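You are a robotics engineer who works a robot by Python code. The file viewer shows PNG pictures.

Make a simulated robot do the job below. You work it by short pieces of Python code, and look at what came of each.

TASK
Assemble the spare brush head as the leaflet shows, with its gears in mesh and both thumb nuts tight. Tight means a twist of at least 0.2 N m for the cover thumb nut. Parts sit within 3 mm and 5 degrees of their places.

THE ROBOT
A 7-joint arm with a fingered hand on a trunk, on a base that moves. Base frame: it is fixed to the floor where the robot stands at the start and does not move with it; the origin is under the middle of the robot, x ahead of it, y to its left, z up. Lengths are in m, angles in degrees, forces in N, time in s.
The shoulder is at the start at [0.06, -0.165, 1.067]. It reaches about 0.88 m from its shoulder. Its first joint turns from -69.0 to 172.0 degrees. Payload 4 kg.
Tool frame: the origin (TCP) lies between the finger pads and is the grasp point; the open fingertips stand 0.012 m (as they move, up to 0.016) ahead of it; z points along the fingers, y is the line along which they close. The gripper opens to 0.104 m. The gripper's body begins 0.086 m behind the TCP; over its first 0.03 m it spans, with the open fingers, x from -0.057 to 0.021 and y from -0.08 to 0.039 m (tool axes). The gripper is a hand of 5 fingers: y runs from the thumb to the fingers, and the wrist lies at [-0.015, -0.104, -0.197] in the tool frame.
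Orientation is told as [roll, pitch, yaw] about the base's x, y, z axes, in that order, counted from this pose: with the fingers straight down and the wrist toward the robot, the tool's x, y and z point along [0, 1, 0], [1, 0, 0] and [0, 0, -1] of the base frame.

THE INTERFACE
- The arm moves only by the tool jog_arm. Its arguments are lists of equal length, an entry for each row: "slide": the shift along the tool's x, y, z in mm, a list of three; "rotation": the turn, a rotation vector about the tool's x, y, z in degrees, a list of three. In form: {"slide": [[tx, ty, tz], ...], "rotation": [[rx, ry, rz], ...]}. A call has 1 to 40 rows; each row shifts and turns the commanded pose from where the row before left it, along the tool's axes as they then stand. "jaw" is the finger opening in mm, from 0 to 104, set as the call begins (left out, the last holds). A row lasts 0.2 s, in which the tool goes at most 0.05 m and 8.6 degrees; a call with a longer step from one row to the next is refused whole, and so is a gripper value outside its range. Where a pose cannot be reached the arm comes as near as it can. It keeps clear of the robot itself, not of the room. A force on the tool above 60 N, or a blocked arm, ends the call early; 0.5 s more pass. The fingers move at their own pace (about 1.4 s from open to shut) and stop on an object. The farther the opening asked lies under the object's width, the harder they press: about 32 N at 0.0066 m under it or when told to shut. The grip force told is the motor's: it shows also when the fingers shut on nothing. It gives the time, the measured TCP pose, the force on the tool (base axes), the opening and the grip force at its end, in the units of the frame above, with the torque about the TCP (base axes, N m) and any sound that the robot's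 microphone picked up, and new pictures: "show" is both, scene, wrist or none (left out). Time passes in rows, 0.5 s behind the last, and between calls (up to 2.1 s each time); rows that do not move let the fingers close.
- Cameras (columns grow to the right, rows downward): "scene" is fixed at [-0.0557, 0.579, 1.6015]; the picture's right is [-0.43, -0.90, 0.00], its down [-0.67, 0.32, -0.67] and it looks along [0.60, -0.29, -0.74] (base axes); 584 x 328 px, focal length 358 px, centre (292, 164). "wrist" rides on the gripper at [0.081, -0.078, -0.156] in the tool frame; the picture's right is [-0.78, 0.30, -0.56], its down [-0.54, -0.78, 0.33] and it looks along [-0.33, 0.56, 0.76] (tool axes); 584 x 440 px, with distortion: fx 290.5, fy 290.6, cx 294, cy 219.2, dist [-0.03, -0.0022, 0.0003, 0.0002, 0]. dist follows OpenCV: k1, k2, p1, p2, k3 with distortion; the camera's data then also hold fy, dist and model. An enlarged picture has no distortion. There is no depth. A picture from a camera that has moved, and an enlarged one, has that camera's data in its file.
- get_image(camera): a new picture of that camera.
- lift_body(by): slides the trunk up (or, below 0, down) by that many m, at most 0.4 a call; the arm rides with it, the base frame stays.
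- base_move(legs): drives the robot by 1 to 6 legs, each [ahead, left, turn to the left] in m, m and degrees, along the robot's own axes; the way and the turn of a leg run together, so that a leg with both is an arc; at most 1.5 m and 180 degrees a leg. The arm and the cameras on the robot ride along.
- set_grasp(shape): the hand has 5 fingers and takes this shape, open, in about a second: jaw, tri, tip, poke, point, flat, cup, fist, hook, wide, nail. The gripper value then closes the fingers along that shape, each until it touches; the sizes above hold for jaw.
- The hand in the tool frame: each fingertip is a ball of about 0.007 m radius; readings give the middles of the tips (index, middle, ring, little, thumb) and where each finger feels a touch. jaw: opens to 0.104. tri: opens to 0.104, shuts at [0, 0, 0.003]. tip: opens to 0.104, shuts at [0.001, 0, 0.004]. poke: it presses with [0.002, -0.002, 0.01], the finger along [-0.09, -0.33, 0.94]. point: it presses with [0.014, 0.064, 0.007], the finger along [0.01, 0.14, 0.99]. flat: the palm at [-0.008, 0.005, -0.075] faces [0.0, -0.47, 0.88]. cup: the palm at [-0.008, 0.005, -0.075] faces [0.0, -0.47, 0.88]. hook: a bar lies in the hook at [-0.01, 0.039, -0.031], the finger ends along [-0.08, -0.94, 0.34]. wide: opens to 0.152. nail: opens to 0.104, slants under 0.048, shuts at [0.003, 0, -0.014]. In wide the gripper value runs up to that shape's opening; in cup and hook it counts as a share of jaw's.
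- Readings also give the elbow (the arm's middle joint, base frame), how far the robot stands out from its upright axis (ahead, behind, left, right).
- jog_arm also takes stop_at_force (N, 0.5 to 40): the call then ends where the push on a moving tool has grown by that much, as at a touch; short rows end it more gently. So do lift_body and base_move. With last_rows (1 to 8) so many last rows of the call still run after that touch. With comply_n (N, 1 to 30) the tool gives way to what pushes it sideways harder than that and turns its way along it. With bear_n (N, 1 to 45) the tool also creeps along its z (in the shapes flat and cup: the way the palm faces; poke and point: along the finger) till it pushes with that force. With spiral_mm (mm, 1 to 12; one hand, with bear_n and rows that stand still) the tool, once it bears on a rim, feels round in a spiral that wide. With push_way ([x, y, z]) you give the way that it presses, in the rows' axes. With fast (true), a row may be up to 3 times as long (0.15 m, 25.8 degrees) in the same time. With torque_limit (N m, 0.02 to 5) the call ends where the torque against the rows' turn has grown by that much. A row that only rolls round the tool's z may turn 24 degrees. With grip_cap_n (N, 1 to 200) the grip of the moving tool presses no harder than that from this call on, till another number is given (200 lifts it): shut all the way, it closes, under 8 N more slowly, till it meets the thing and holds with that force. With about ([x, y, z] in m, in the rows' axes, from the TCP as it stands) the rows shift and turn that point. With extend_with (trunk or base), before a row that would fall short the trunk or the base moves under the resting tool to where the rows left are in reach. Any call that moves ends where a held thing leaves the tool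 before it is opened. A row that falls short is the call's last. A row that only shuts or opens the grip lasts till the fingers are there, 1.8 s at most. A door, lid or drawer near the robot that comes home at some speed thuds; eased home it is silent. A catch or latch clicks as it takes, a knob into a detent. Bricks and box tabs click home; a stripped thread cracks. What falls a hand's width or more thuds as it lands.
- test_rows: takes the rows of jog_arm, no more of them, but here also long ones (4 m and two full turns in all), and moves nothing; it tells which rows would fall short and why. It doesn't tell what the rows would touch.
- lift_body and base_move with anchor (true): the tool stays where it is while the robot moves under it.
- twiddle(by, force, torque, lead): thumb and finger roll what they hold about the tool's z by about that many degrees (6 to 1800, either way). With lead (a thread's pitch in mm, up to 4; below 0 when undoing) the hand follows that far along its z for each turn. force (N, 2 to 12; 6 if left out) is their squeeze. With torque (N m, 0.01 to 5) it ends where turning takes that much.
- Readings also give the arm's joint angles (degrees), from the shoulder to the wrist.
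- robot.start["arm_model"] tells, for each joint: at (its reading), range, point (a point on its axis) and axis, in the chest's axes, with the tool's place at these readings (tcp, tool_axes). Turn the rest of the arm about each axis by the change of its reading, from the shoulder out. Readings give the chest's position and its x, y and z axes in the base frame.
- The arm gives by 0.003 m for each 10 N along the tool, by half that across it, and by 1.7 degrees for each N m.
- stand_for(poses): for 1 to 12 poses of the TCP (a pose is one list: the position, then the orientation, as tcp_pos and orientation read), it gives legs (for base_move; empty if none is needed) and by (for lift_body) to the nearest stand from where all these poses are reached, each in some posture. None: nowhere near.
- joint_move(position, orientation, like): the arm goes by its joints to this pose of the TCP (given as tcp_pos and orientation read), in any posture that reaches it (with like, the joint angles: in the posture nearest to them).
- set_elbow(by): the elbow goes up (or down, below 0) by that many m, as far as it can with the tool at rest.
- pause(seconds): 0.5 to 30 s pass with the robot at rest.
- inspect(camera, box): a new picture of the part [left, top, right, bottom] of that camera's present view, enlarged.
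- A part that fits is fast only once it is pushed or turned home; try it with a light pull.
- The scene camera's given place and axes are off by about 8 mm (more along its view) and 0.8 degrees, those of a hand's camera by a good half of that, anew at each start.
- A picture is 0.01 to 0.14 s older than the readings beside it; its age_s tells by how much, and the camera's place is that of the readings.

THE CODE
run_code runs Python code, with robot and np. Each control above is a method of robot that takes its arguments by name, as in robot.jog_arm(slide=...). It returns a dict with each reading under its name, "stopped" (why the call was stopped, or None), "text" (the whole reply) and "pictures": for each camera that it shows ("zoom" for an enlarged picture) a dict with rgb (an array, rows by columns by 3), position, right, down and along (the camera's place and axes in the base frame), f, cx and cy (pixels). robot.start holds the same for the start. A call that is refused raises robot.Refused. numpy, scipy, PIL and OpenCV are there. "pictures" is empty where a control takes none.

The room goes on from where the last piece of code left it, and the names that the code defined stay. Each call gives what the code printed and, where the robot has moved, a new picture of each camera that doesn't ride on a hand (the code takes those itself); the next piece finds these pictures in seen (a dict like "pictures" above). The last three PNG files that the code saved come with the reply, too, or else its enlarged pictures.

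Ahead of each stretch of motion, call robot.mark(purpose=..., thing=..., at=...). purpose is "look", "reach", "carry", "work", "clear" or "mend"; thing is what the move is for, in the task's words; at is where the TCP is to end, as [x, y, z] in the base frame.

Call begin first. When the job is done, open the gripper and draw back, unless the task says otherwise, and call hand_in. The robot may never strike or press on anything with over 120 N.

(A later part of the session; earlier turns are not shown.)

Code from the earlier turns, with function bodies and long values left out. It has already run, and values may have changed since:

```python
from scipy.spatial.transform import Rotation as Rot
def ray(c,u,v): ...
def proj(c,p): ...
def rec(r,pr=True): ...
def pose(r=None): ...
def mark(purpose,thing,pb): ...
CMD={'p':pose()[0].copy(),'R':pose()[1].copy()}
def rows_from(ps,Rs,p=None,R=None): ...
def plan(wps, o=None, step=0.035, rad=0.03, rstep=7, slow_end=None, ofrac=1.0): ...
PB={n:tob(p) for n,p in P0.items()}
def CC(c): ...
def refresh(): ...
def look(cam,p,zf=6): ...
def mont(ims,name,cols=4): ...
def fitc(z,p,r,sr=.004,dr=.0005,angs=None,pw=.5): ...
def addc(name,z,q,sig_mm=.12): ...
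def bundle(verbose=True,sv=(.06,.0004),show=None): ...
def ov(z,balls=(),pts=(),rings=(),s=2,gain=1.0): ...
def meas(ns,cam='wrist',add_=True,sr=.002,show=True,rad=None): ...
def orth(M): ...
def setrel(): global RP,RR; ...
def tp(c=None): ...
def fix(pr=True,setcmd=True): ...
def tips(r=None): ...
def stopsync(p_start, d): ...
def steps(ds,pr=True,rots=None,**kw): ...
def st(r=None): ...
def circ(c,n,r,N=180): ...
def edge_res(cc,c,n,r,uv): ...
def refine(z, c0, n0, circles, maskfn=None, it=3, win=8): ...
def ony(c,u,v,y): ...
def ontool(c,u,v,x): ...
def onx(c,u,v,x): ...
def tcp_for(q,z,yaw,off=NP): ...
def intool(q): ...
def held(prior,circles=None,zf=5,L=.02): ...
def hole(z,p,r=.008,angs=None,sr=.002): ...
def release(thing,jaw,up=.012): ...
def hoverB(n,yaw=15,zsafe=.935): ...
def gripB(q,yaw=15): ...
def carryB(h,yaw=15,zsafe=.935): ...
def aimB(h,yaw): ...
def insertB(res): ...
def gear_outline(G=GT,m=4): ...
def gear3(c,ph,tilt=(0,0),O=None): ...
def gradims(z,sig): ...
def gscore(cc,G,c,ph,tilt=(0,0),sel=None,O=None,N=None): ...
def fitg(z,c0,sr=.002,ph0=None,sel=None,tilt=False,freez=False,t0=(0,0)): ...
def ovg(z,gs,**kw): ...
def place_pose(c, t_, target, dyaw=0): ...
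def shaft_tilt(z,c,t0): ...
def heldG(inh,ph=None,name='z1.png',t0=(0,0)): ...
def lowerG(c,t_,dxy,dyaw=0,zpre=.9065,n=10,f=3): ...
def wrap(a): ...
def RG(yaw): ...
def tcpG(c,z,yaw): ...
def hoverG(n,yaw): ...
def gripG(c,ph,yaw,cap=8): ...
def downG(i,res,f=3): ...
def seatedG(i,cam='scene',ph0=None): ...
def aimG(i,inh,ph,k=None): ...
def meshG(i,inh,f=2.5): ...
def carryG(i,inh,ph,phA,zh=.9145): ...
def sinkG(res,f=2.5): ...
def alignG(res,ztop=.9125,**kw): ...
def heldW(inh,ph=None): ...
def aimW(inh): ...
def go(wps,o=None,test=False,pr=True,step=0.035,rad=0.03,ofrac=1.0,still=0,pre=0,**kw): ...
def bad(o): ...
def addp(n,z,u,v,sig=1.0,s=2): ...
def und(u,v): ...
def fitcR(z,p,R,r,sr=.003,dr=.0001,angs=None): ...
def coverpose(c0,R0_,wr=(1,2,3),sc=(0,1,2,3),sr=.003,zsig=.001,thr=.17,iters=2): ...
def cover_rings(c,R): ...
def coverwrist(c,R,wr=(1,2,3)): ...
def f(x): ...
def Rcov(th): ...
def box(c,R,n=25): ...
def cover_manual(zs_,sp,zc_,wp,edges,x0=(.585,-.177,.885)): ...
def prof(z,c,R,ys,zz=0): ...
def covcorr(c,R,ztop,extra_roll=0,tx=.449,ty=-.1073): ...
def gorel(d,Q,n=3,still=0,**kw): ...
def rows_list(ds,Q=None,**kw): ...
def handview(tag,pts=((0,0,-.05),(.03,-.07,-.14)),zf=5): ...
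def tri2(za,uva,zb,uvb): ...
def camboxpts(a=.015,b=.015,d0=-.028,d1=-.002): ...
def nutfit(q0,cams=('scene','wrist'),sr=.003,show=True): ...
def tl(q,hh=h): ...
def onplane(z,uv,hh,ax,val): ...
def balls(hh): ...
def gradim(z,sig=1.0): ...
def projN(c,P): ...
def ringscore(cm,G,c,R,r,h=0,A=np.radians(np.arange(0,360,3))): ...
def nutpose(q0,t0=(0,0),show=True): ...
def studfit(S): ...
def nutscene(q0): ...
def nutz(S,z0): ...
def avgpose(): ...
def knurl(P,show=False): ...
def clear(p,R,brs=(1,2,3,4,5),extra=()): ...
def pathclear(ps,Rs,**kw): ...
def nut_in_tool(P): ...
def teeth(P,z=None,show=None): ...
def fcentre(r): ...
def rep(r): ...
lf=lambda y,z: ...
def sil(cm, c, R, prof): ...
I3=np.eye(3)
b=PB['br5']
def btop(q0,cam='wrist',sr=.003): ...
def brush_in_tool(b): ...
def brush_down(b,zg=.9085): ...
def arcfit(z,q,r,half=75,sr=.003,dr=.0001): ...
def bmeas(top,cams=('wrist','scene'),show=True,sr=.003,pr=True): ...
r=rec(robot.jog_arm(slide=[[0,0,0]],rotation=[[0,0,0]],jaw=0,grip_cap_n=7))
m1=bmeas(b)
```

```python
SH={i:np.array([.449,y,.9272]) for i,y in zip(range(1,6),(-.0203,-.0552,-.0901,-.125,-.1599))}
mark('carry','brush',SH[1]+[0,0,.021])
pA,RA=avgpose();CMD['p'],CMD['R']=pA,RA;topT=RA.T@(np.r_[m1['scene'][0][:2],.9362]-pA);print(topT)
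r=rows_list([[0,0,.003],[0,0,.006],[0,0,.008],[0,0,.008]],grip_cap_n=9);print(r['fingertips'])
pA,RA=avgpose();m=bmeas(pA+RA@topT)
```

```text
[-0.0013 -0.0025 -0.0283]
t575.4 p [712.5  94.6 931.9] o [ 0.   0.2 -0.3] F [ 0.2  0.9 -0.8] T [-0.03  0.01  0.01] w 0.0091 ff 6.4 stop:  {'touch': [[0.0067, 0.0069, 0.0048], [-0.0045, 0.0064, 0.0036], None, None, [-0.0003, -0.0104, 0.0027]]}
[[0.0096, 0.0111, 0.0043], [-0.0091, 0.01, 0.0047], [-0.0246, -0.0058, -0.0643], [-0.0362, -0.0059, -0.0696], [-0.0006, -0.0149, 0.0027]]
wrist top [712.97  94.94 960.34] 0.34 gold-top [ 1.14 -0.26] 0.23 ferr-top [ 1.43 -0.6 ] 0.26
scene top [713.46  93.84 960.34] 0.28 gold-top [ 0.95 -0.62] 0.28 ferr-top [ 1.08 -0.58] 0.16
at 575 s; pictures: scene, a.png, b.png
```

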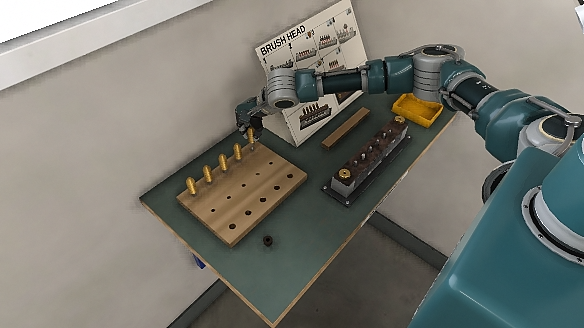

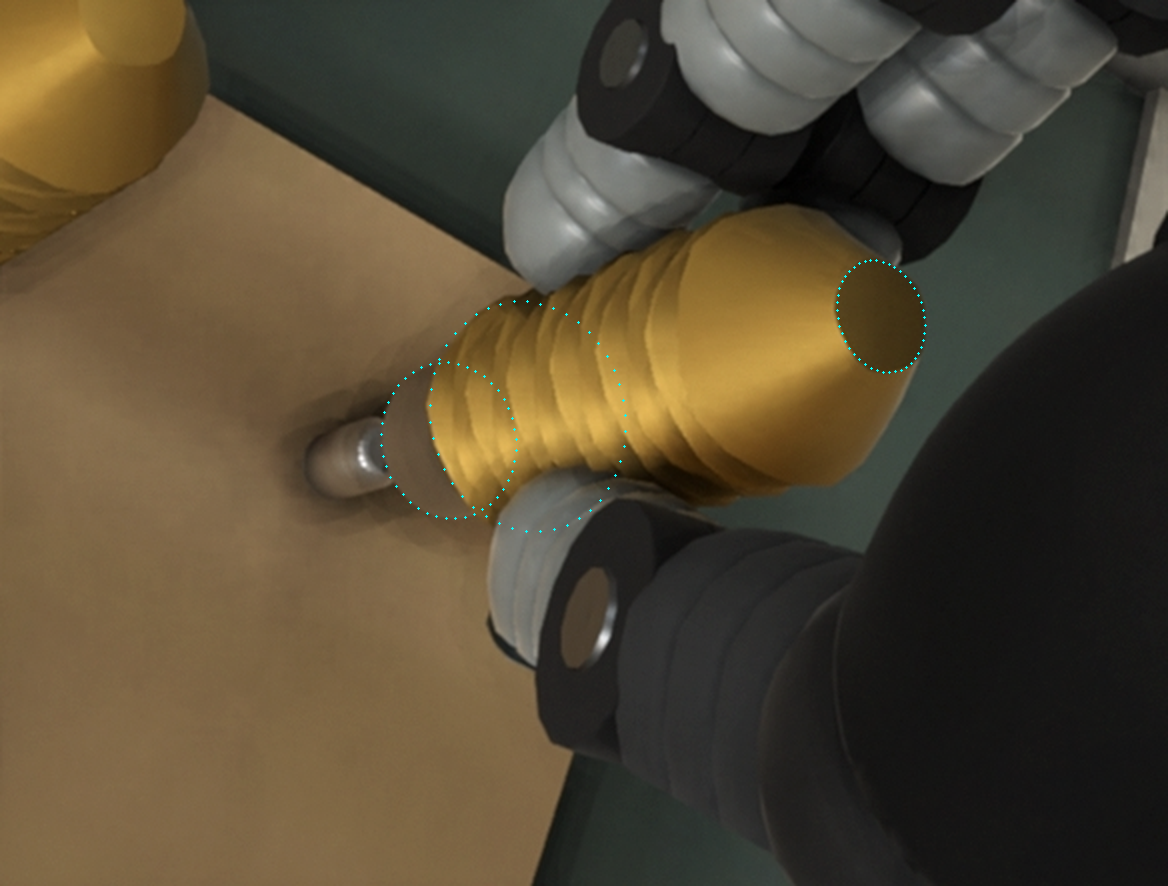

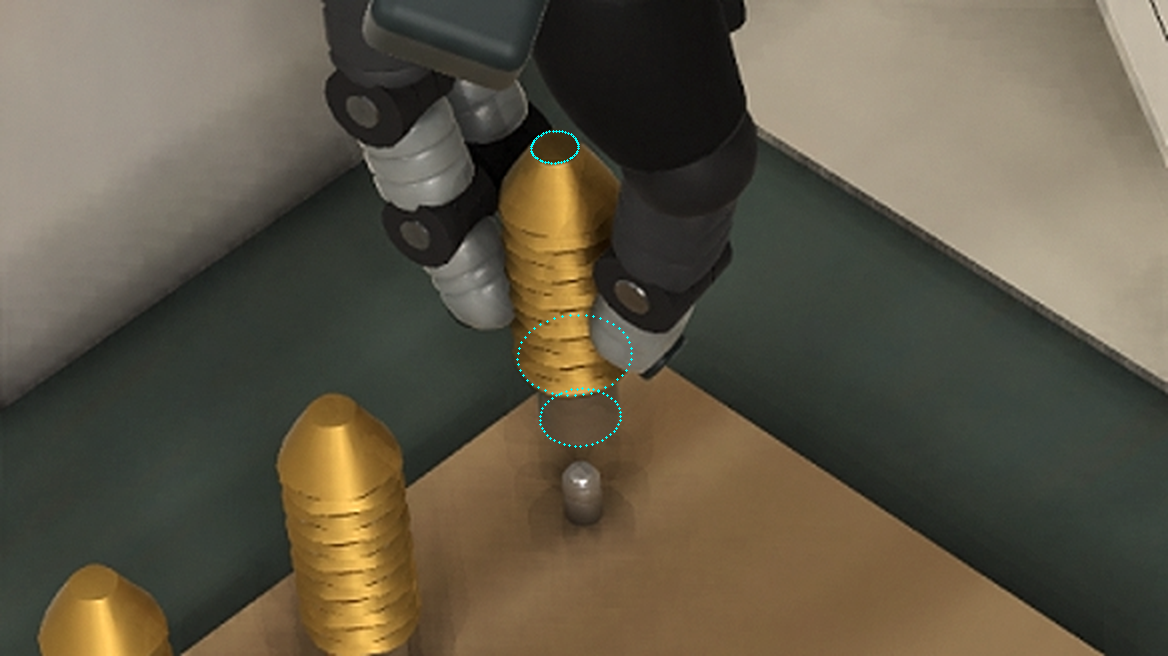

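```python
for i in range(1,6):
    z=look('scene',SH[i],6);q,r_,s_=fitc(z,SH[i],.0028,sr=.0015,dr=.0003);print(i,np.round(q*1000,2),round(r_*1000,2),round(s_,2))
    if s_>.2:SH[i]=q
def carry_brush(i,hz=.012):
    pA,RA=avgpose();CMD['p'],CMD['R']=pA,RA
    tgt=SH[i]+[.0005,.0005,hz+.0648+topT[2]]
    W=[[pA[0]-.012,pA[1]-.004,pA[2]+.03],[.585,max(SH[i][1]+.045,min(pA[1],.05)-.02),.99],[.51,SH[i][1]+.002,.99],[tgt[0],tgt[1],.988],tgt]
    ps,Rs=plan(W,[0,0,0],.04,.03)
    ex=[SH[j]*1000+[0,0,50] for j in range(1,i)];pc=pathclear(ps,Rs,brs=range(1,6-i),extra=ex);print(len(ps),pc);assert min(v[0] for v in pc.values())>5
    r=go(W,o=[0,0,0],step=.04,rad=.03);return r
r=carry_brush(1);print(r['fingertips'],r['joint angles'])
pA,RA=avgpose();m=bmeas(pA+RA@topT)
def shaft_w(i):
    z=look('wrist',SH[i],6);q,r_,s_=fitc(z,SH[i],.0028,sr=.003,dr=.0002);print('shaft by wrist',np.round(q*1000,2),round(s_,2),'nominal',np.round(SH[i]*1000,2));return q,s_
shaft_w(1);print(tp()[0],pose()[0])
```

```text
1 [448.89 -19.77 927.2 ] 2.89 0.32
2 [448.23 -54.73 927.2 ] 2.9 0.3
3 [448.65 -89.21 927.2 ] 2.72 0.27
4 [ 448.89 -124.66  927.2 ] 2.67 0.24
5 [ 448.84 -159.55  927.2 ] 2.73 0.27
12 {'wall': (68.6, 'mPIP', 0), 'tray': (57.4, 'in', 0), 'leaf': (44.7, 'lPIP', 2), 'brush': (32.7, 'it', 0)}
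t578.2 p [448.6 -18.6 976.6] o [ 0.1  0.2 -0.3] F [0.4 0.  0.4] T [ 0.02 -0.01 -0.02] w 0.0079 ff 5.7 stop:  {'touch': [[0.0066, 0.0071, 0.0048], [-0.005, 0.0069, 0.0045], None, None, [-0.0004, -0.0097, 0.0032]]}
[[0.0091, 0.011, 0.0046], [-0.0077, 0.0101, 0.0037], [-0.0252, -0.0043, -0.0657], [-0.0367, -0.0054, -0.0711], [-0.0006, -0.0149, 0.0027]] [60.3, 93.2, -85.4, 133.7, 38.8, -48.2, 62.2]
wrist top [ 447.49  -18.85 1004.87] 0.26 gold-top [ 1.53 -1.48] 0.28 ferr-top [ 2.26 -2.13] 0.22
scene top [ 447.17  -18.96 1004.87] 0.26 gold-top [ 1.06 -1.35] 0.29 ferr-top [ 1.95 -2.12] 0.29
shaft by wrist [449.04 -19.52 927.2 ] 0.21 nominal [448.89 -19.77 927.2 ]
[ 0.4489 -0.0196  0.9765] [ 0.4486 -0.0186  0.9766]
at 578 s; pictures: scene, a.png, b.png
```

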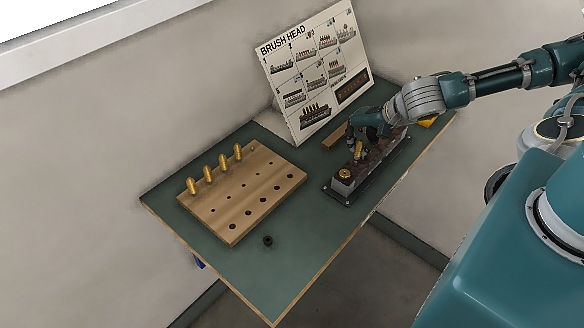

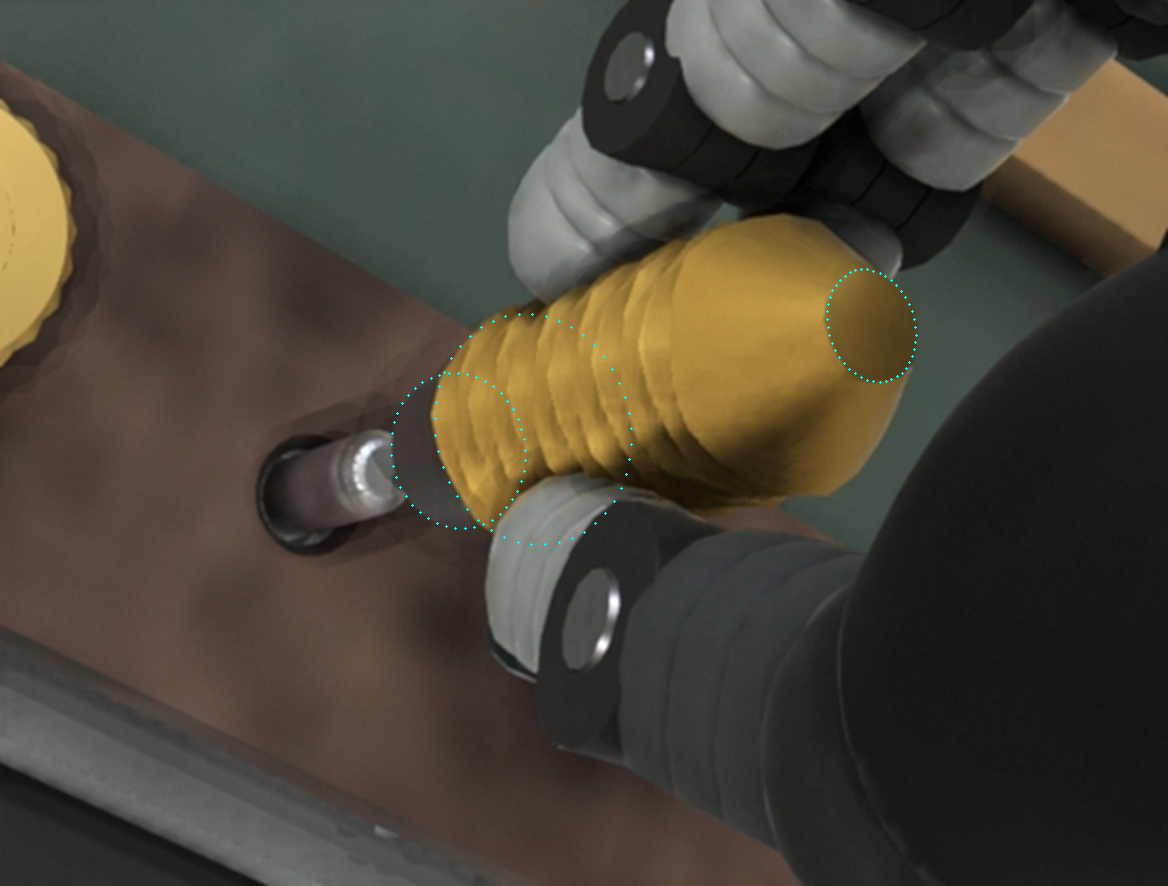

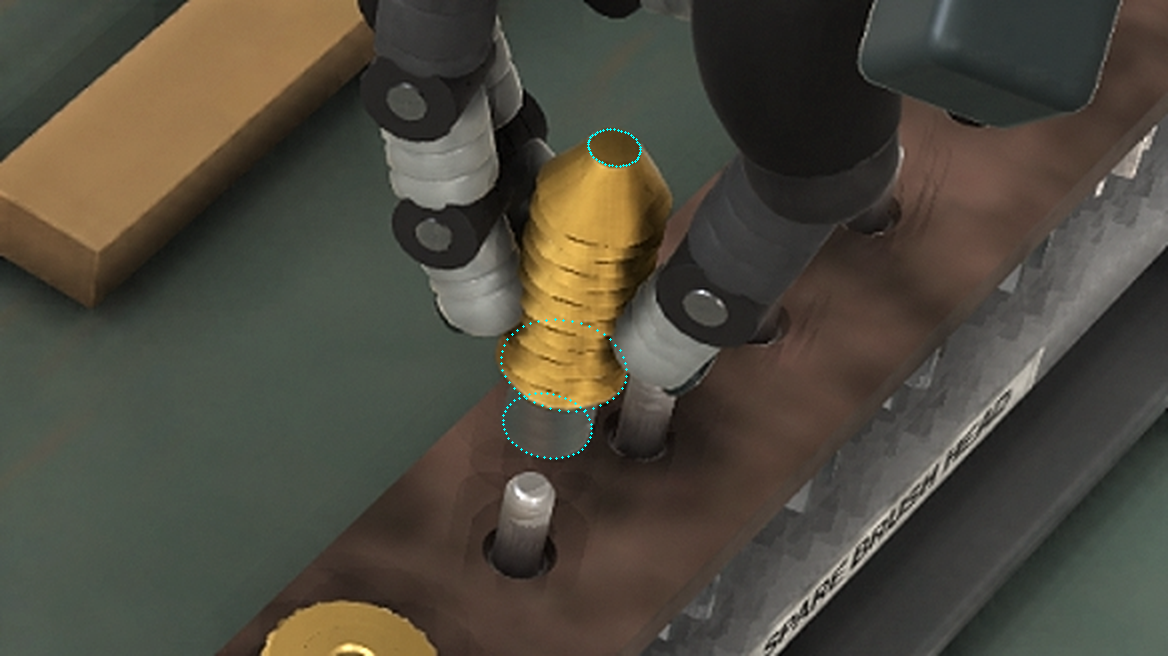

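```python
def bpose(m,wsh=np.zeros(3)):
    tw,gw,fw=m['wrist'][:3];ts,gs,fs=m['scene'][:3]
    ws_=np.array([m['wrist'][5],m['scene'][5]])**2;ws_/=ws_.sum()
    tilt=ws_[0]*(fw-tw)+ws_[1]*(fs-ts);top=(tw-wsh+ts)/2
    return top,top+tilt
def align(i,m,gap,wsh=np.zeros(3),g=1.0,n=3):
    top,bot=bpose(m,wsh);ax=(top-bot)/np.linalg.norm(top-bot);rv=np.cross(ax,[0,0,1])*g;Q=Rot.from_rotvec(rv).as_matrix()
    pA,RA=avgpose();tgt=SH[i]+[0,0,gap]+Q@(pA-bot);print('bottom off',np.round((bot-SH[i])*1000,2),'tilt',np.round(np.degrees(rv),1),'move',np.round((tgt-pA)*1000,2))
    CMD['p'],CMD['R']=pA,RA;return tgt-pA,Q
d,Q=align(1,m,.003)
r=gorel(d,Q,3)
pA,RA=avgpose();m=bmeas(pA+RA@topT);top,bot=bpose(m);print(np.round((bot-SH[1])*1000,2),tp()[0],pose()[0])
```

```text
bottom off [ 0.5  -1.27 12.87] tilt [ 1.9  1.8 -0. ] move [ 0.66  0.07 -9.82]
t579.2 p [449.  -20.3 965.8] o [ 1.9  1.8 -0.2] F [0.4 0.  0. ] T [0.04 0.02 0.01] w 0.0079 ff 6.1 stop:  {'touch': [[0.0075, 0.0065, 0.0052], [-0.0053, 0.0073, 0.0041], None, None, [-0.0003, -0.01, 0.0032]]}
wrist top [449.74 -19.66 994.2 ] 0.27 gold-top [0.19 0.35] 0.3 ferr-top [ 0.46 -0.1 ] 0.19
scene top [449.84 -20.22 994.2 ] 0.28 gold-top [ 0.12 -0.22] 0.33 ferr-top [ 0.46 -0.15] 0.26
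[ 1.35 -0.3   2.2 ] [ 0.4502 -0.0193  0.966 ] [ 0.449  -0.0203  0.9658]
at 579 s; pictures: scene, a.png, b.png
```

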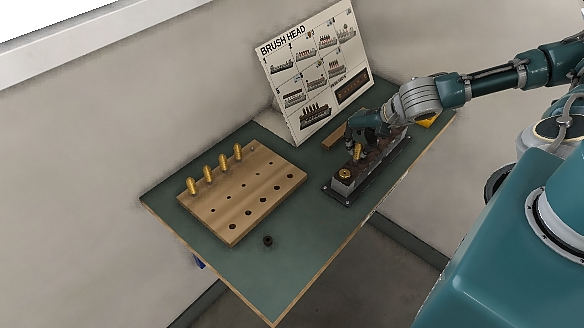

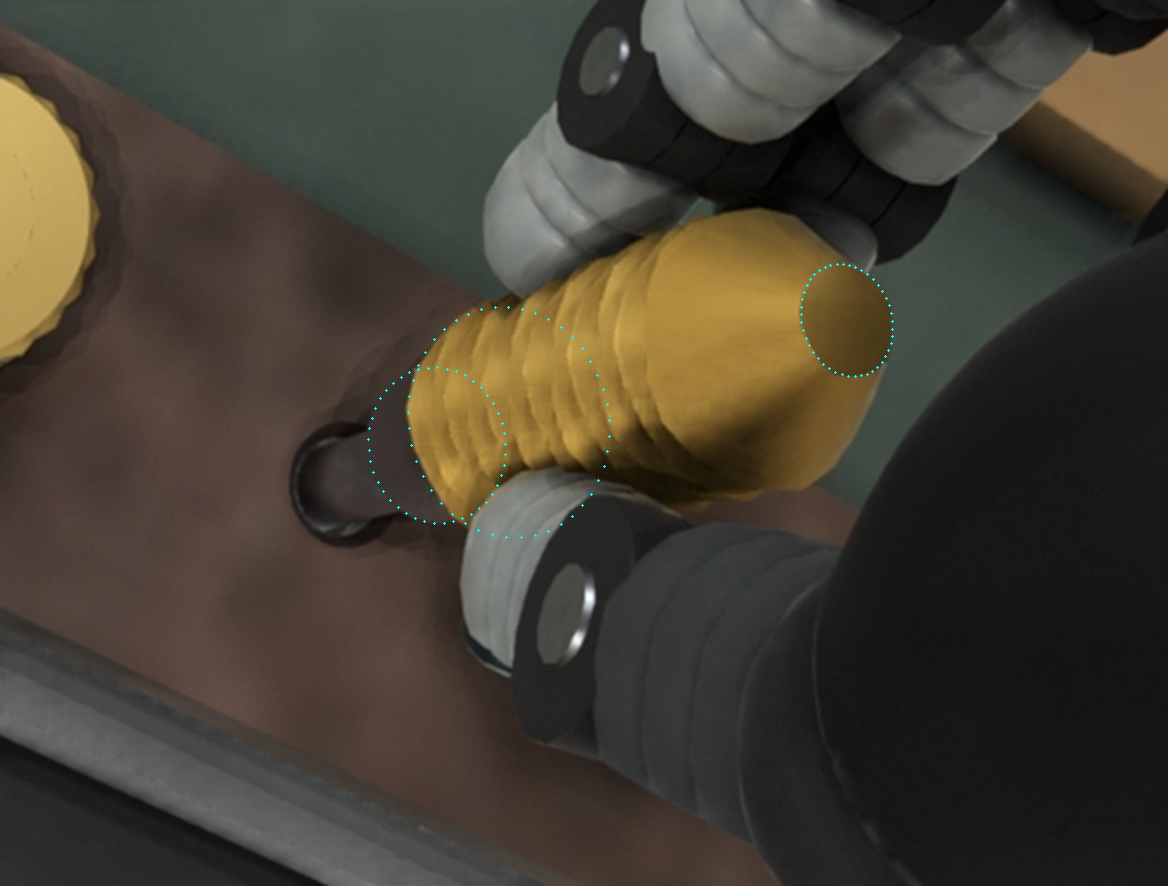

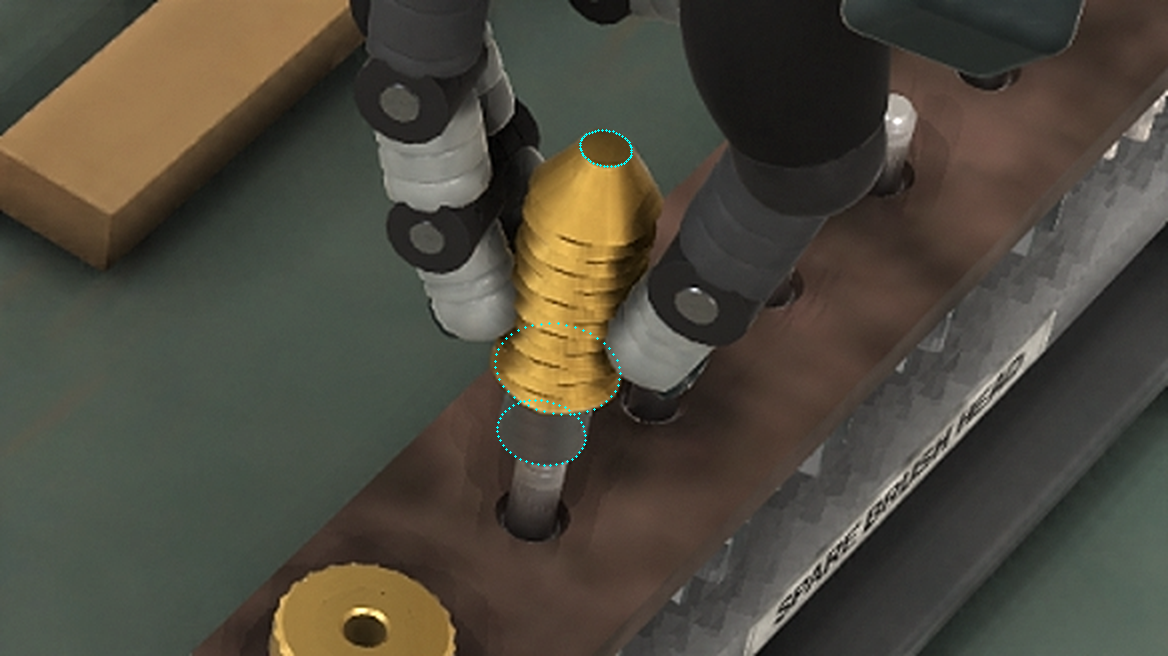

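```python
CMD['p'],CMD['R']=avgpose()
r=rows_list([[-.0012,.0003,-.0005]]+[[0,0,-.002]]*10,stop_at_force=3);print(r['text'][:0],r['fingertips'])
pA,RA=avgpose();m=bmeas(pA+RA@topT);top,bot=bpose(m);print(np.round((bot-SH[1])*1000,2),tp()[0],pose()[0])
def bz(i,z0,cam='scene'):
    S=SH[i];z=look(cam,np.r_[S[:2],z0],6);q,r_,s_=fitc(z,np.r_[S[:2],z0],.0039,sr=.005,dr=.0001);o,d=ray(CC(z),*proj(CC(z),q))
    t=((S[:2]-o[:2])@d[:2])/(d[:2]@d[:2]);T=o+d*t
    z=look(cam,T-[0,0,.06],6);f,_,s3=arcfit(z,np.r_[S[:2],T[2]-.0648],.007,half=65,sr=.003);o,d=ray(CC(z),*proj(CC(z),f));t=((S[:2]-o[:2])@d[:2])/(d[:2]@d[:2]);B=o+d*t
    print('brush',i,'top on axis',np.round(T*1000,2),round(s_,2),'bottom',np.round(B*1000,2),round(s3,2));return T,B
T,B=bz(1,top[2])
```

```text
t582.1 p [449.6 -19.6 948.5] o [ 2.   1.8 -0.2] F [-0.2 -0.3  1.1] T [ 0.01  0.02 -0.01] w 0.0093 ff 8.1 stop: stopped in row 11: the force on the tool changed by as much as was asked; the commanded po {'touch': [[0.007, 0.0063, 0.0055], [-0.0053, 0.0082, 0.0043], None, None, [0.0003, -0.009, 0.0024]], 'heard': 'snap'}
 [[0.0091, 0.011, 0.0046], [-0.0079, 0.0098, 0.004], [-0.0252, -0.0043, -0.0657], [-0.0367, -0.0054, -0.0711], [-0.0006, -0.0149, 0.0027]]
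wrist top [452.45 -20.44 977.22] 0.27 gold-top [-1.08  0.29] 0.32 ferr-top [-1.47  0.19] 0.33
scene top [450.9  -20.02 977.22] 0.26 gold-top [-0.74 -0.04] 0.36 ferr-top [-1.01 -0.07] 0.15
[  1.4   -0.32 -14.78] [ 0.4512 -0.0192  0.9494] [ 0.4496 -0.0196  0.9485]
brush 1 top on axis [450.47 -19.02 978.28] 0.26 bottom [449.99 -19.24 911.85] 0.17
at 582 s; pictures: scene, a.png, b.png
```

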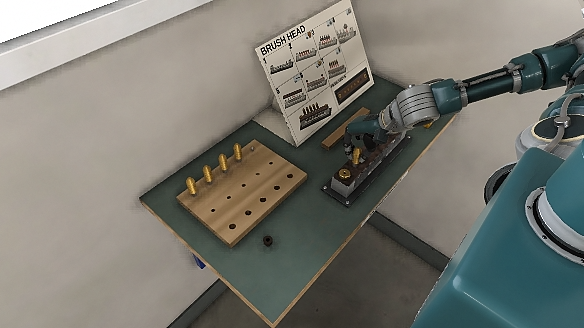

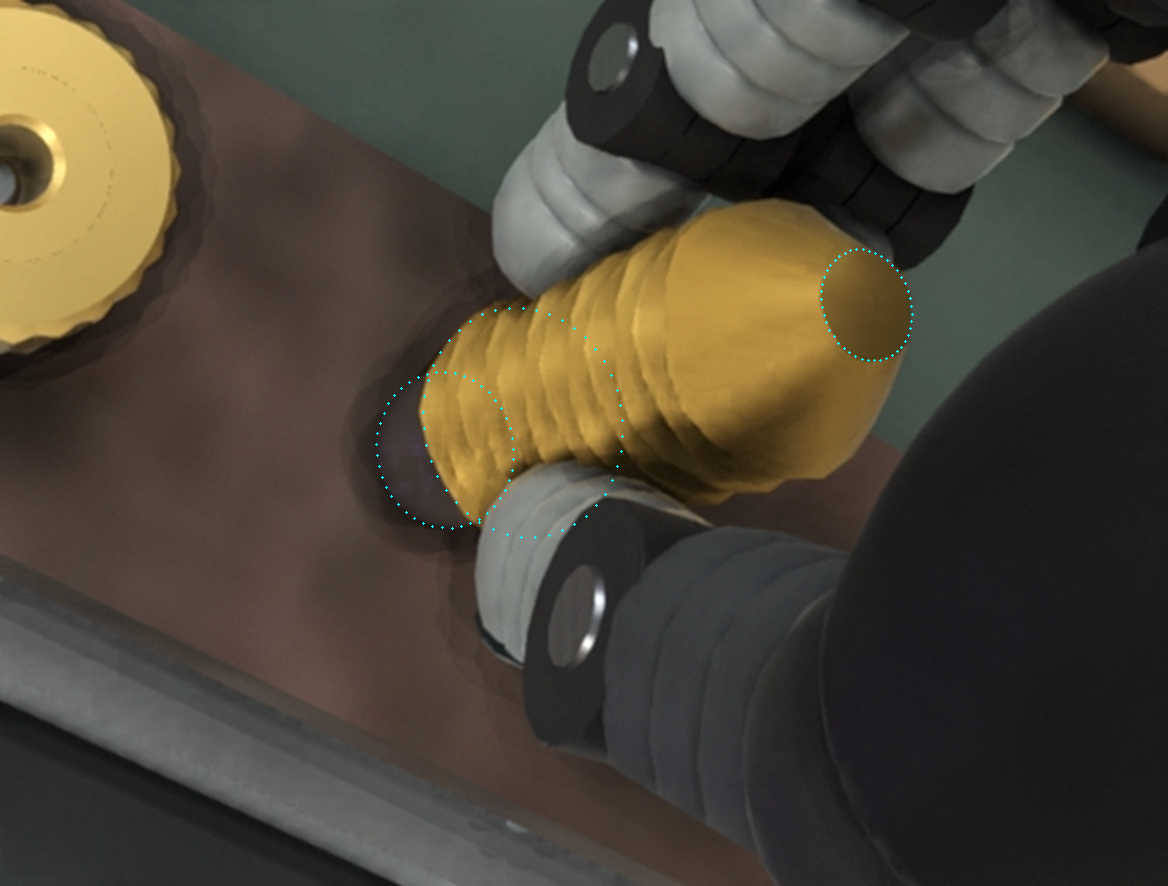

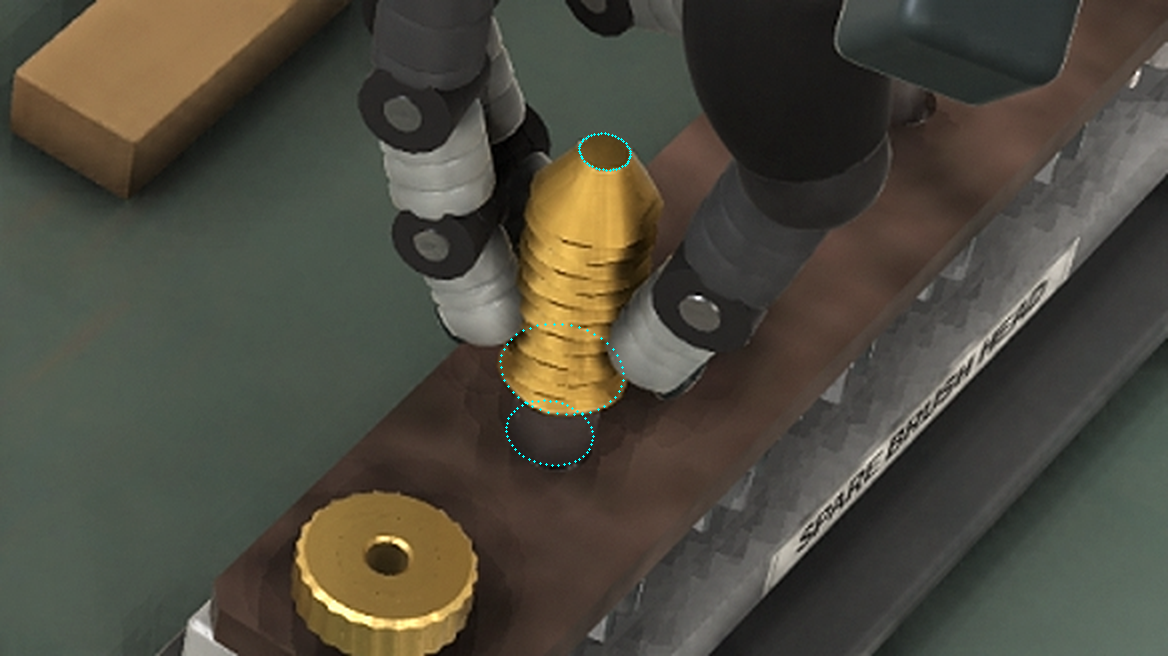

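```python
mark('work','brush',avgpose()[0]+[0,0,.003])
r=rec(robot.jog_arm(slide=[[0,0,-.8]]*7,rotation=[[0,0,0]]*7,stop_at_force=3))
r2=rec(robot.jog_arm(slide=[[0,0,0]]*2,rotation=[[0,0,0]]*2)) if False else None
fix(setcmd=False);T,B=bz(1,T[2])
```

```text
t583.8 p [449.7 -20.1 948.3] o [ 2.   1.8 -0.2] F [ 1.   0.  -1.8] T [ 0.01 -0.04  0.01] w 0.0087 ff 9.1 stop: stopped in row 6: the force on the tool changed by as much as was asked; the commanded pos {'touch': [[0.0069, 0.0061, 0.0049], [-0.0054, 0.0079, 0.0041], None, None, [0.0004, -0.0099, 0.0033]]}
true [448.23 -18.51 949.15] [ 1.86  1.7  -0.21] -cmd [-1.4   1.11  0.65]
brush 1 top on axis [450.18 -19.16 978.48] 0.25 bottom [448.77 -19.83 912.61] 0.24
at 584 s; pictures: scene, 1252_zoom.png, 1253_zoom.png
```

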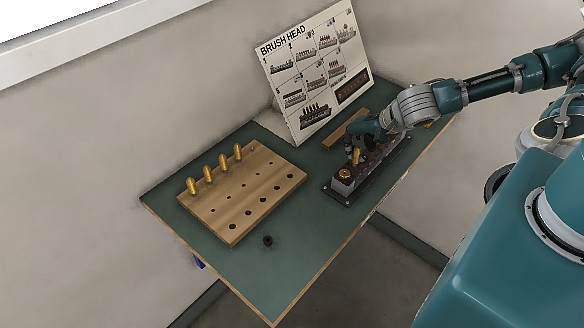

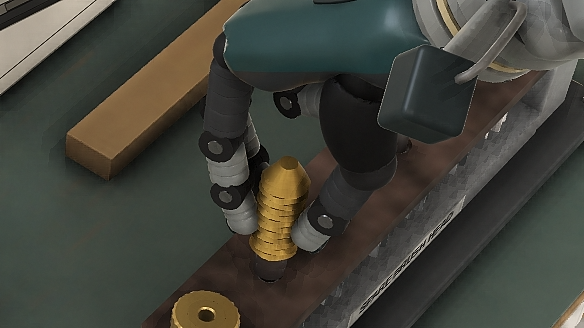

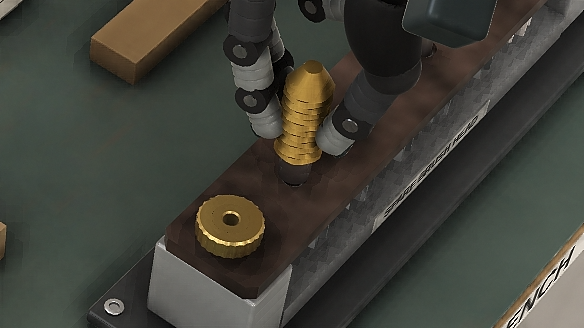

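```python
def fetch(i):
    # i = number of the brush to set next (1..5); tray brushes are taken right to left
    global topT
    b=PB['br%d'%(6-i)];pA,RA=avgpose();CMD['p'],CMD['R']=pA,RA
    mark('clear','brush',pA+[0,0,.05])
    r=go([pA+[0,0,.052]],step=.025,pre=2,jaw=33) if False else None
    W=[pA+[0,0,.062],[.52,pA[1]+.02,1.012],[.60,max(.07,b[1]-.06),1.0],[b[0]-.001,b[1],.985],[b[0]+.0005,b[1],.957]]
    ps,Rs=plan(W,[0,0,0],.04,.022);ex=[SH[j]*1000+[0,0,51] for j in range(1,i)];pc=pathclear(ps,Rs,brs=range(1,7-i),extra=ex);print(len(ps),pc);assert min(v[0] for v in pc.values())>3
    sl,ro=rows_from(ps,Rs);assert robot.test_rows(slide=sl,rotation=ro)['text'].startswith('every')
    r=rec(robot.jog_arm(slide=[[0,0,0]],rotation=[[0,0,0]],jaw=33))
    assert r['gripper_width']>.027
    mark('reach','brush',np.r_[b[:2],.9085])
    r=go(W,o=[0,0,0],step=.04,rad=.022);assert not r['stopped']
    e,s_,pA=brush_in_tool(b);print('hover',e,round(s_,2));CMD['p'],CMD['R']=avgpose();assert s_>.12 and np.hypot(*e[:2])<5
    d=CMD['R']@[(e[0]+.2)/1000,(e[1]+.6)/1000,0];tgt=np.r_[CMD['p'][:2]+d[:2],.909]
    r=go([np.r_[tgt[:2],CMD['p'][2]-.015],tgt],step=.016,rad=.008)
    e,s_,pA=brush_in_tool(b);print('down',e,round(s_,2),np.round(pA*1000,1));return e
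e=fetch(2)
T,B=bz(1,.978)
ov(look('wrist',PB['br4']-[0,0,.03],3.5),gain=1.2).save('a.png');ov(look('scene',SH[1]+[0,0,.02],6),gain=1.2).save('b.png')
```

```text
14 {'wall': (61.6, 'mPIP', 13), 'tray': (72.0, 'tn', 13), 'leaf': (91.7, 'lPIP', 9), 'brush': (8.7, 'mt', 0)}
t585.6 p [449.9 -20.4 948.2] o [ 2.   1.8 -0.2] F [-0.4 -0.6 -0.6] T [-0.   -0.01  0.04] w 0.0314 ff 0.1 stop:  {'mean force': [0.1, 0.03, -0.7]}
t588.8 p [716.8 145.2 958.5] o [0.3 0.3 0.1] F [0.7 0.1 0.3] T [-0.01 -0.02  0.04] w 0.0314 ff 0.0 stop:  {}
hover [ 0.69 -1.64 22.17] 0.2
t590.3 p [714.5 146.3 909.3] o [0.2 0.4 0.1] F [ 0.4 -0.2  0.2] T [-0.05  0.   -0.02] w 0.0314 ff 0.1 stop:  {}
down [ -0.61  -0.01 -27.37] 0.31 [714.6 146.9 908.8]
brush 1 top on axis [448.36 -20.02 977.52] 0.22 bottom [448.23 -20.08 912.41] 0.16
at 590 s; pictures: scene, a.png, b.png
```

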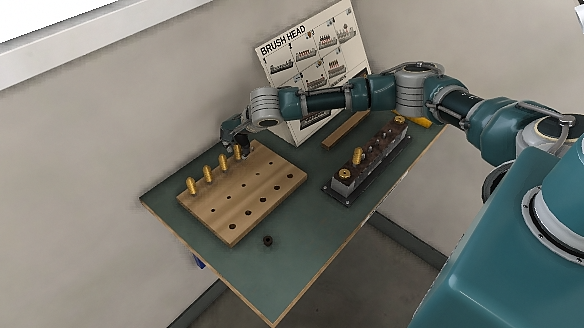

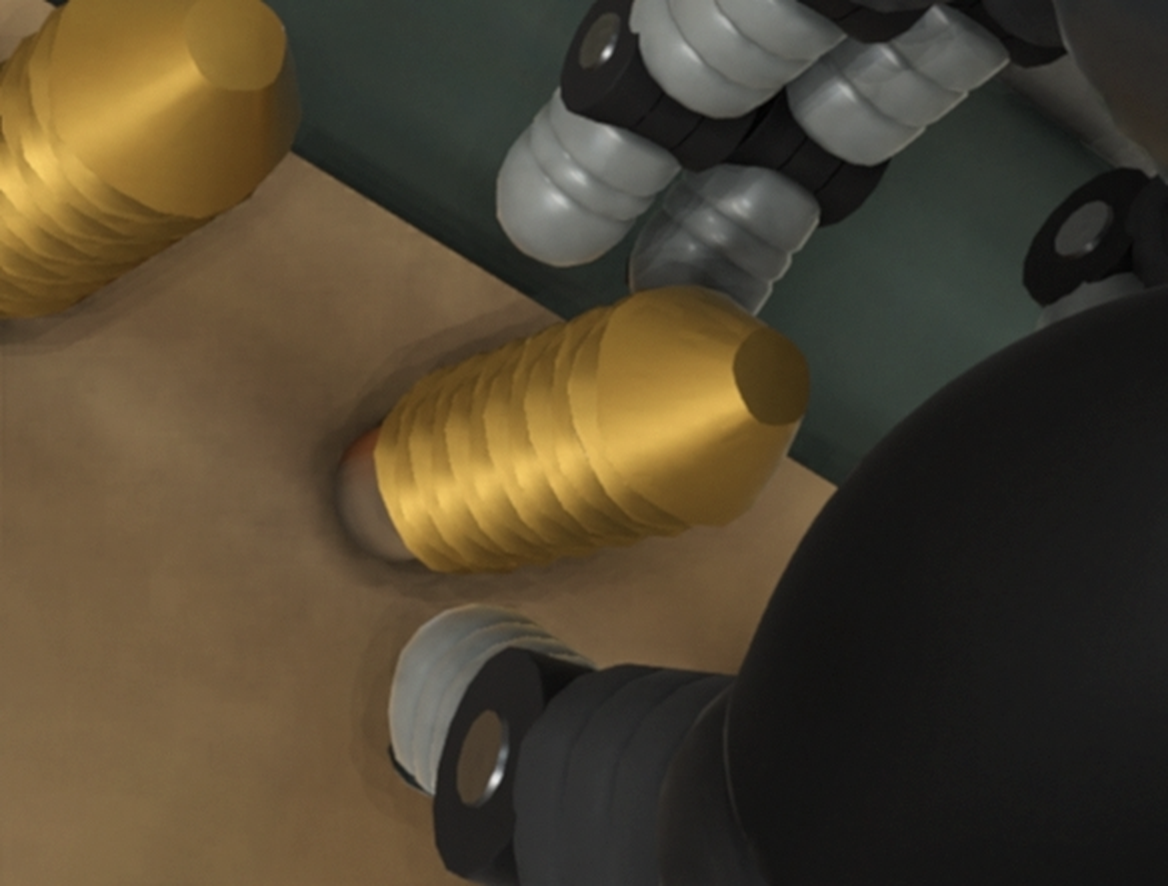

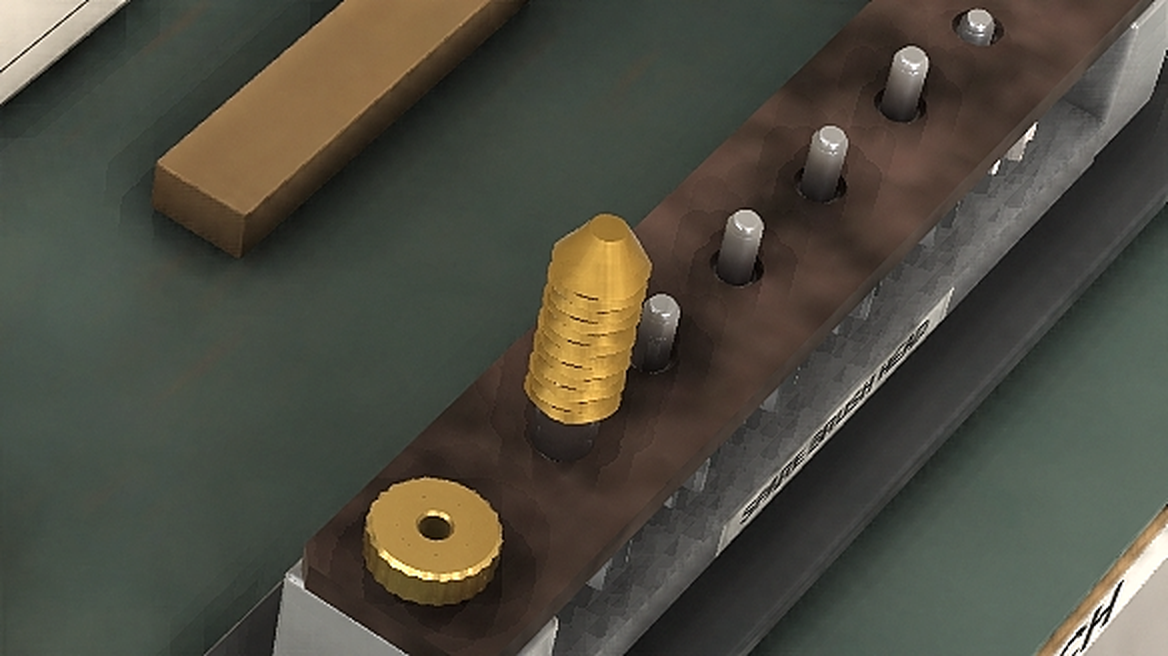

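```python
def take(i):
    global topT
    b=PB['br%d'%(6-i)]
    r=rec(robot.jog_arm(slide=[[0,0,0]],rotation=[[0,0,0]],jaw=0,grip_cap_n=7))
    assert .005<r['gripper_width']<.013 and sum(t is not None for t in r['touch'])==3
    pA,RA=avgpose();m=bmeas(b,show=False,sr=.004);topT=RA.T@(np.r_[m['scene'][0][:2],b[2]]-pA);print(topT)
    top,bot=bpose(m);assert np.linalg.norm((top-bot)[:2])<.006
    mark('carry','brush',SH[i]+[0,0,.021])
    CMD['p'],CMD['R']=pA,RA
    tgt=SH[i]+[.0005,.0005,.012+.0648+topT[2]]
    W=[pA+[0,0,.045],[.62,max(.075,pA[1]-.08),.985],[.525,SH[i][1]+.01,.99],[tgt[0]+.002,tgt[1],.988],tgt]
    ps,Rs=plan(W,[0,0,0],.04,.022);ex=[SH[j]*1000+[0,0,51] for j in range(1,i)];pc=pathclear(ps,Rs,brs=range(1,6-i),extra=ex);print(len(ps),pc,np.round((ps[:3]-pA)*1000,1).tolist());assert min(v[0] for v in pc.values())>4
    r=go(W,o=[0,0,0],step=.04,rad=.022,grip_cap_n=9);assert not r['stopped']
    pA,RA=avgpose();m=bmeas(pA+RA@topT,sr=.004);return m
for i in range(2,6):
    z=look('scene',SH[i],6);q,r_,s_=fitc(z,SH[i],.0028,sr=.0015,dr=.0003);print(i,np.round(q*1000,2),round(r_*1000,2),round(s_,2))
    if s_>.2:SH[i]=q
m=take(2);shaft_w(2);print(tp()[0],pose()[0])
```

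```text
2 [448.27 -54.71 927.2 ] 2.91 0.3
3 [448.54 -88.87 927.2 ] 2.95 0.29
4 [ 448.72 -124.68  927.2 ] 2.79 0.26
5 [ 448.93 -159.65  927.2 ] 2.73 0.32
t591.9 p [714.6 146.1 909.6] o [0.3 0.3 0.1] F [ 0.8 -0.4  0.9] T [ 0.01 -0.03  0.02] w 0.0113 ff 7.1 stop:  {'mean force': [-0.02, -0.09, 0.04], 'touch': [[0.0071, 0.0072, 0.0042], [-0.0064, 0.0073, 0.0041], None, None, [-0.0001, -0.0096, 0.0032]]}
wrist top [715.75 146.51 936.2 ] 0.32 gold-top [-0.38  0.2 ] 0.22 ferr-top [-0.77 -0.21] 0.29
scene top [716.96 145.11 936.2 ] 0.26 gold-top [-0.76  0.17] 0.24 ferr-top [-1.22  0.08] 0.15
[-0.0015  0.0021 -0.0271]
14 {'wall': (62.6, 'mPIP', 0), 'tray': (35.3, 'mn', 0), 'leaf': (76.3, 'lPIP', 4), 'brush': (19.5, 'it', 13)} [[0.0, 0.0, 11.4], [-0.6, -0.4, 30.5], [-13.3, -10.1, 49.0]]
t596.0 p [449.3 -53.5 975.2] o [-0.1 -0.3  0.1] F [-0.1  0.3 -0.5] T [-0.01  0.    0.03] w 0.0107 ff 8.8 stop:  {'touch': [[0.0059, 0.0066, 0.004], [-0.0069, 0.0068, 0.004], None, None, [-0.0006, -0.0096, 0.0031]]}
wrist top [ 450.65  -57.12 1002.96] 0.29 gold-top [-0.47 -0.23] 0.28 ferr-top [-0.54 -0.32] 0.27
scene top [ 450.37  -55.27 1002.96] 0.27 gold-top [-0.42 -0.46] 0.27 ferr-top [-0.66 -0.09] 0.22
shaft by wrist [447.14 -56.76 927.2 ] 0.2 nominal [448.27 -54.71 927.2 ]
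[ 0.4494 -0.0551  0.9764] [ 0.4493 -0.0535  0.9752]
at 596 s; pictures: scene, a.png, b.png
```

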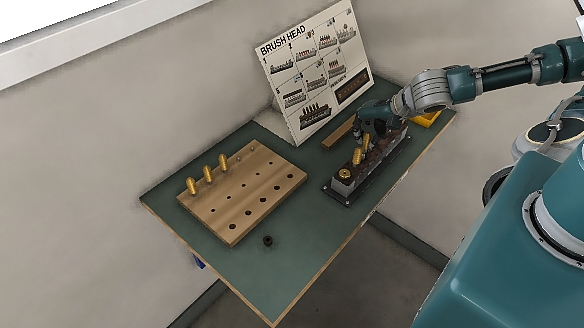

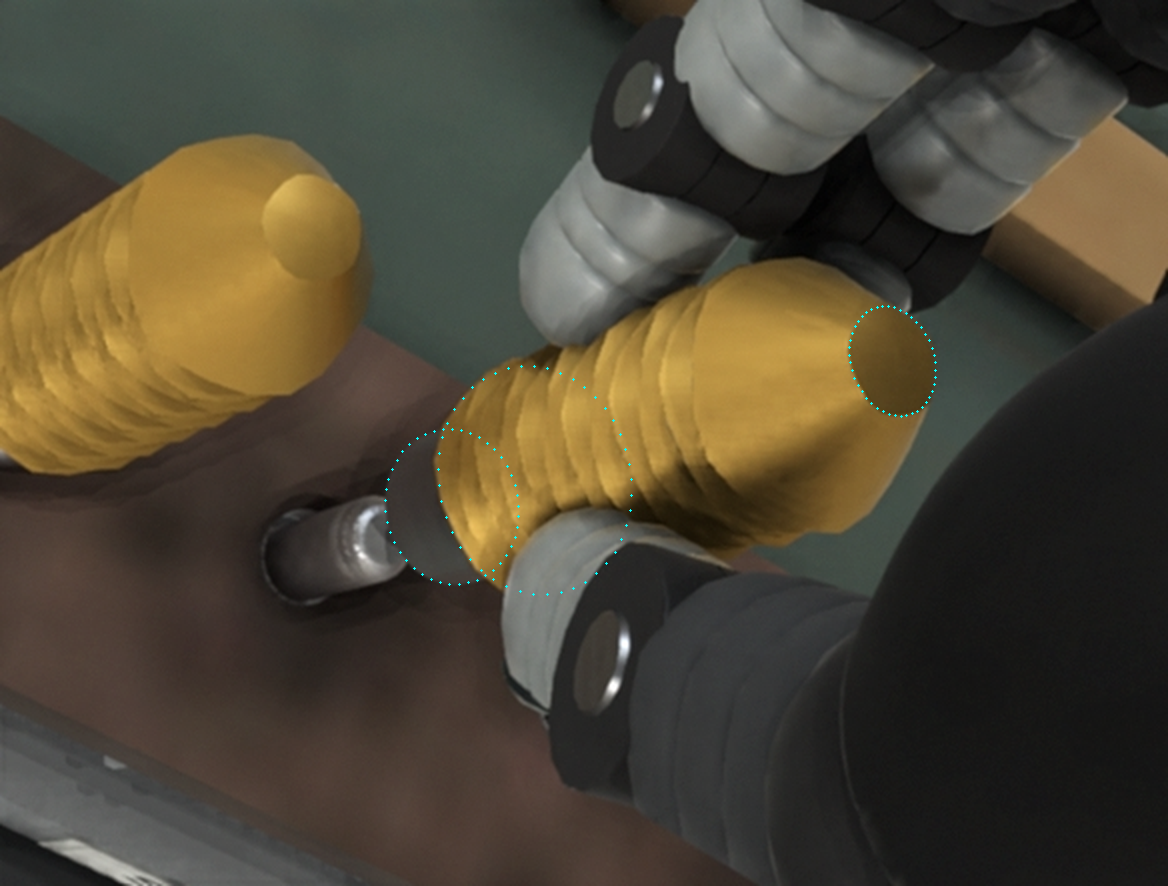

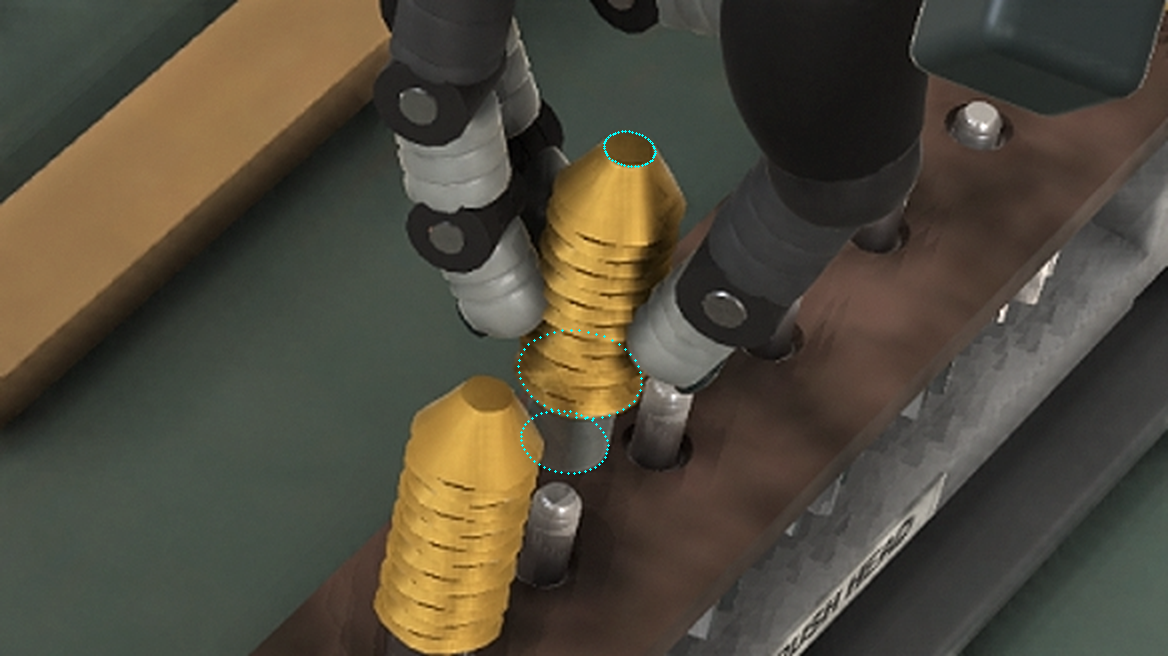

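```python
def bpose(m,wsh=None):
    tw,gw,fw=m['wrist'][:3];ts,gs,fs=m['scene'][:3]
    ws_=np.array([m['wrist'][5],m['scene'][5]*.7])**2;ws_/=ws_.sum()
    tilt=ws_[0]*(fw-tw)+ws_[1]*(fs-ts);wsh=(tp()[0]-pose()[0])/2*[1,1,0];top=.3*(tw-wsh)+.7*ts
    return top,top+tilt
def seat(i,m):
    d,Q=align(i,m,.003,wsh=None);r=gorel(d,Q,3)
    pA,RA=avgpose();m=bmeas(pA+RA@topT,show=False);top,bot=bpose(m);off=bot-SH[i];print('off',np.round(off*1000,2))
    assert np.hypot(*off[:2])<.0028 and off[2]>.0008
    CMD['p'],CMD['R']=pA,RA
    n=int(np.ceil((off[2]+.0148+.0035)/.002))
    r=rows_list([[-off[0]*.9,-off[1]*.9,-.0005]]+[[0,0,-.002]]*n,stop_at_force=4)
    print('HEARD',r.get('heard'))
    pA,RA=avgpose();top=pA+RA@topT;m=bmeas(top);T,B=bz(i,top[2]);return r
r=seat(2,m)
```

```text
bottom off [ 1.6  -1.13 10.96] tilt [ 0.2 -0.5  0. ] move [-1.93  0.98 -7.96]
t596.9 p [446.6 -53.8 968.3] o [ 0.2 -0.6 -0. ] F [-0.4  0.2  0.2] T [0.02 0.01 0.  ] w 0.0107 ff 8.6 stop:  {'touch': [[0.0056, 0.0062, 0.0035], [-0.0065, 0.0076, 0.0035], None, None, [-0.0008, -0.0097, 0.0033]]}
wrist top [448.45 -55.38 995.54] 0.29 gold-top [-0.14 -0.11] 0.29 ferr-top [-0.1  -0.15] 0.26
scene top [449.35 -56.77 995.54] 0.25 gold-top [-0.7  -0.83] 0.28 ferr-top [-0.36 -0.21] 0.18
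off [ 0.52 -1.83  3.54]
t599.9 p [446.6 -51.4 949.8] o [ 0.2 -0.6 -0. ] F [ 0.9 -2.   2.2] T [-0.04 -0.02  0.  ] w 0.011 ff 9.4 stop: stopped in row 12: the force on the tool changed by as much as was asked; the commanded po {'touch': [[0.0062, 0.0065, 0.0042], [-0.0066, 0.0073, 0.0041], None, None, [-0.0003, -0.0094, 0.0029]], 'heard': 'snap'}
HEARD snap
wrist top [447.74 -53.69 977.54] 0.28 gold-top [ 0.07 -0.76] 0.34 ferr-top [ 0.17 -1.1 ] 0.37
scene top [447.9  -52.9  977.54] 0.23 gold-top [-0.03 -0.86] 0.27 ferr-top [ 0.36 -1.08] 0.14
brush 2 top on axis [448.79 -54.48 975.93] 0.28 bottom [448.4  -54.65 912.01] 0.12
at 600 s; pictures: scene, a.png, b.png
```

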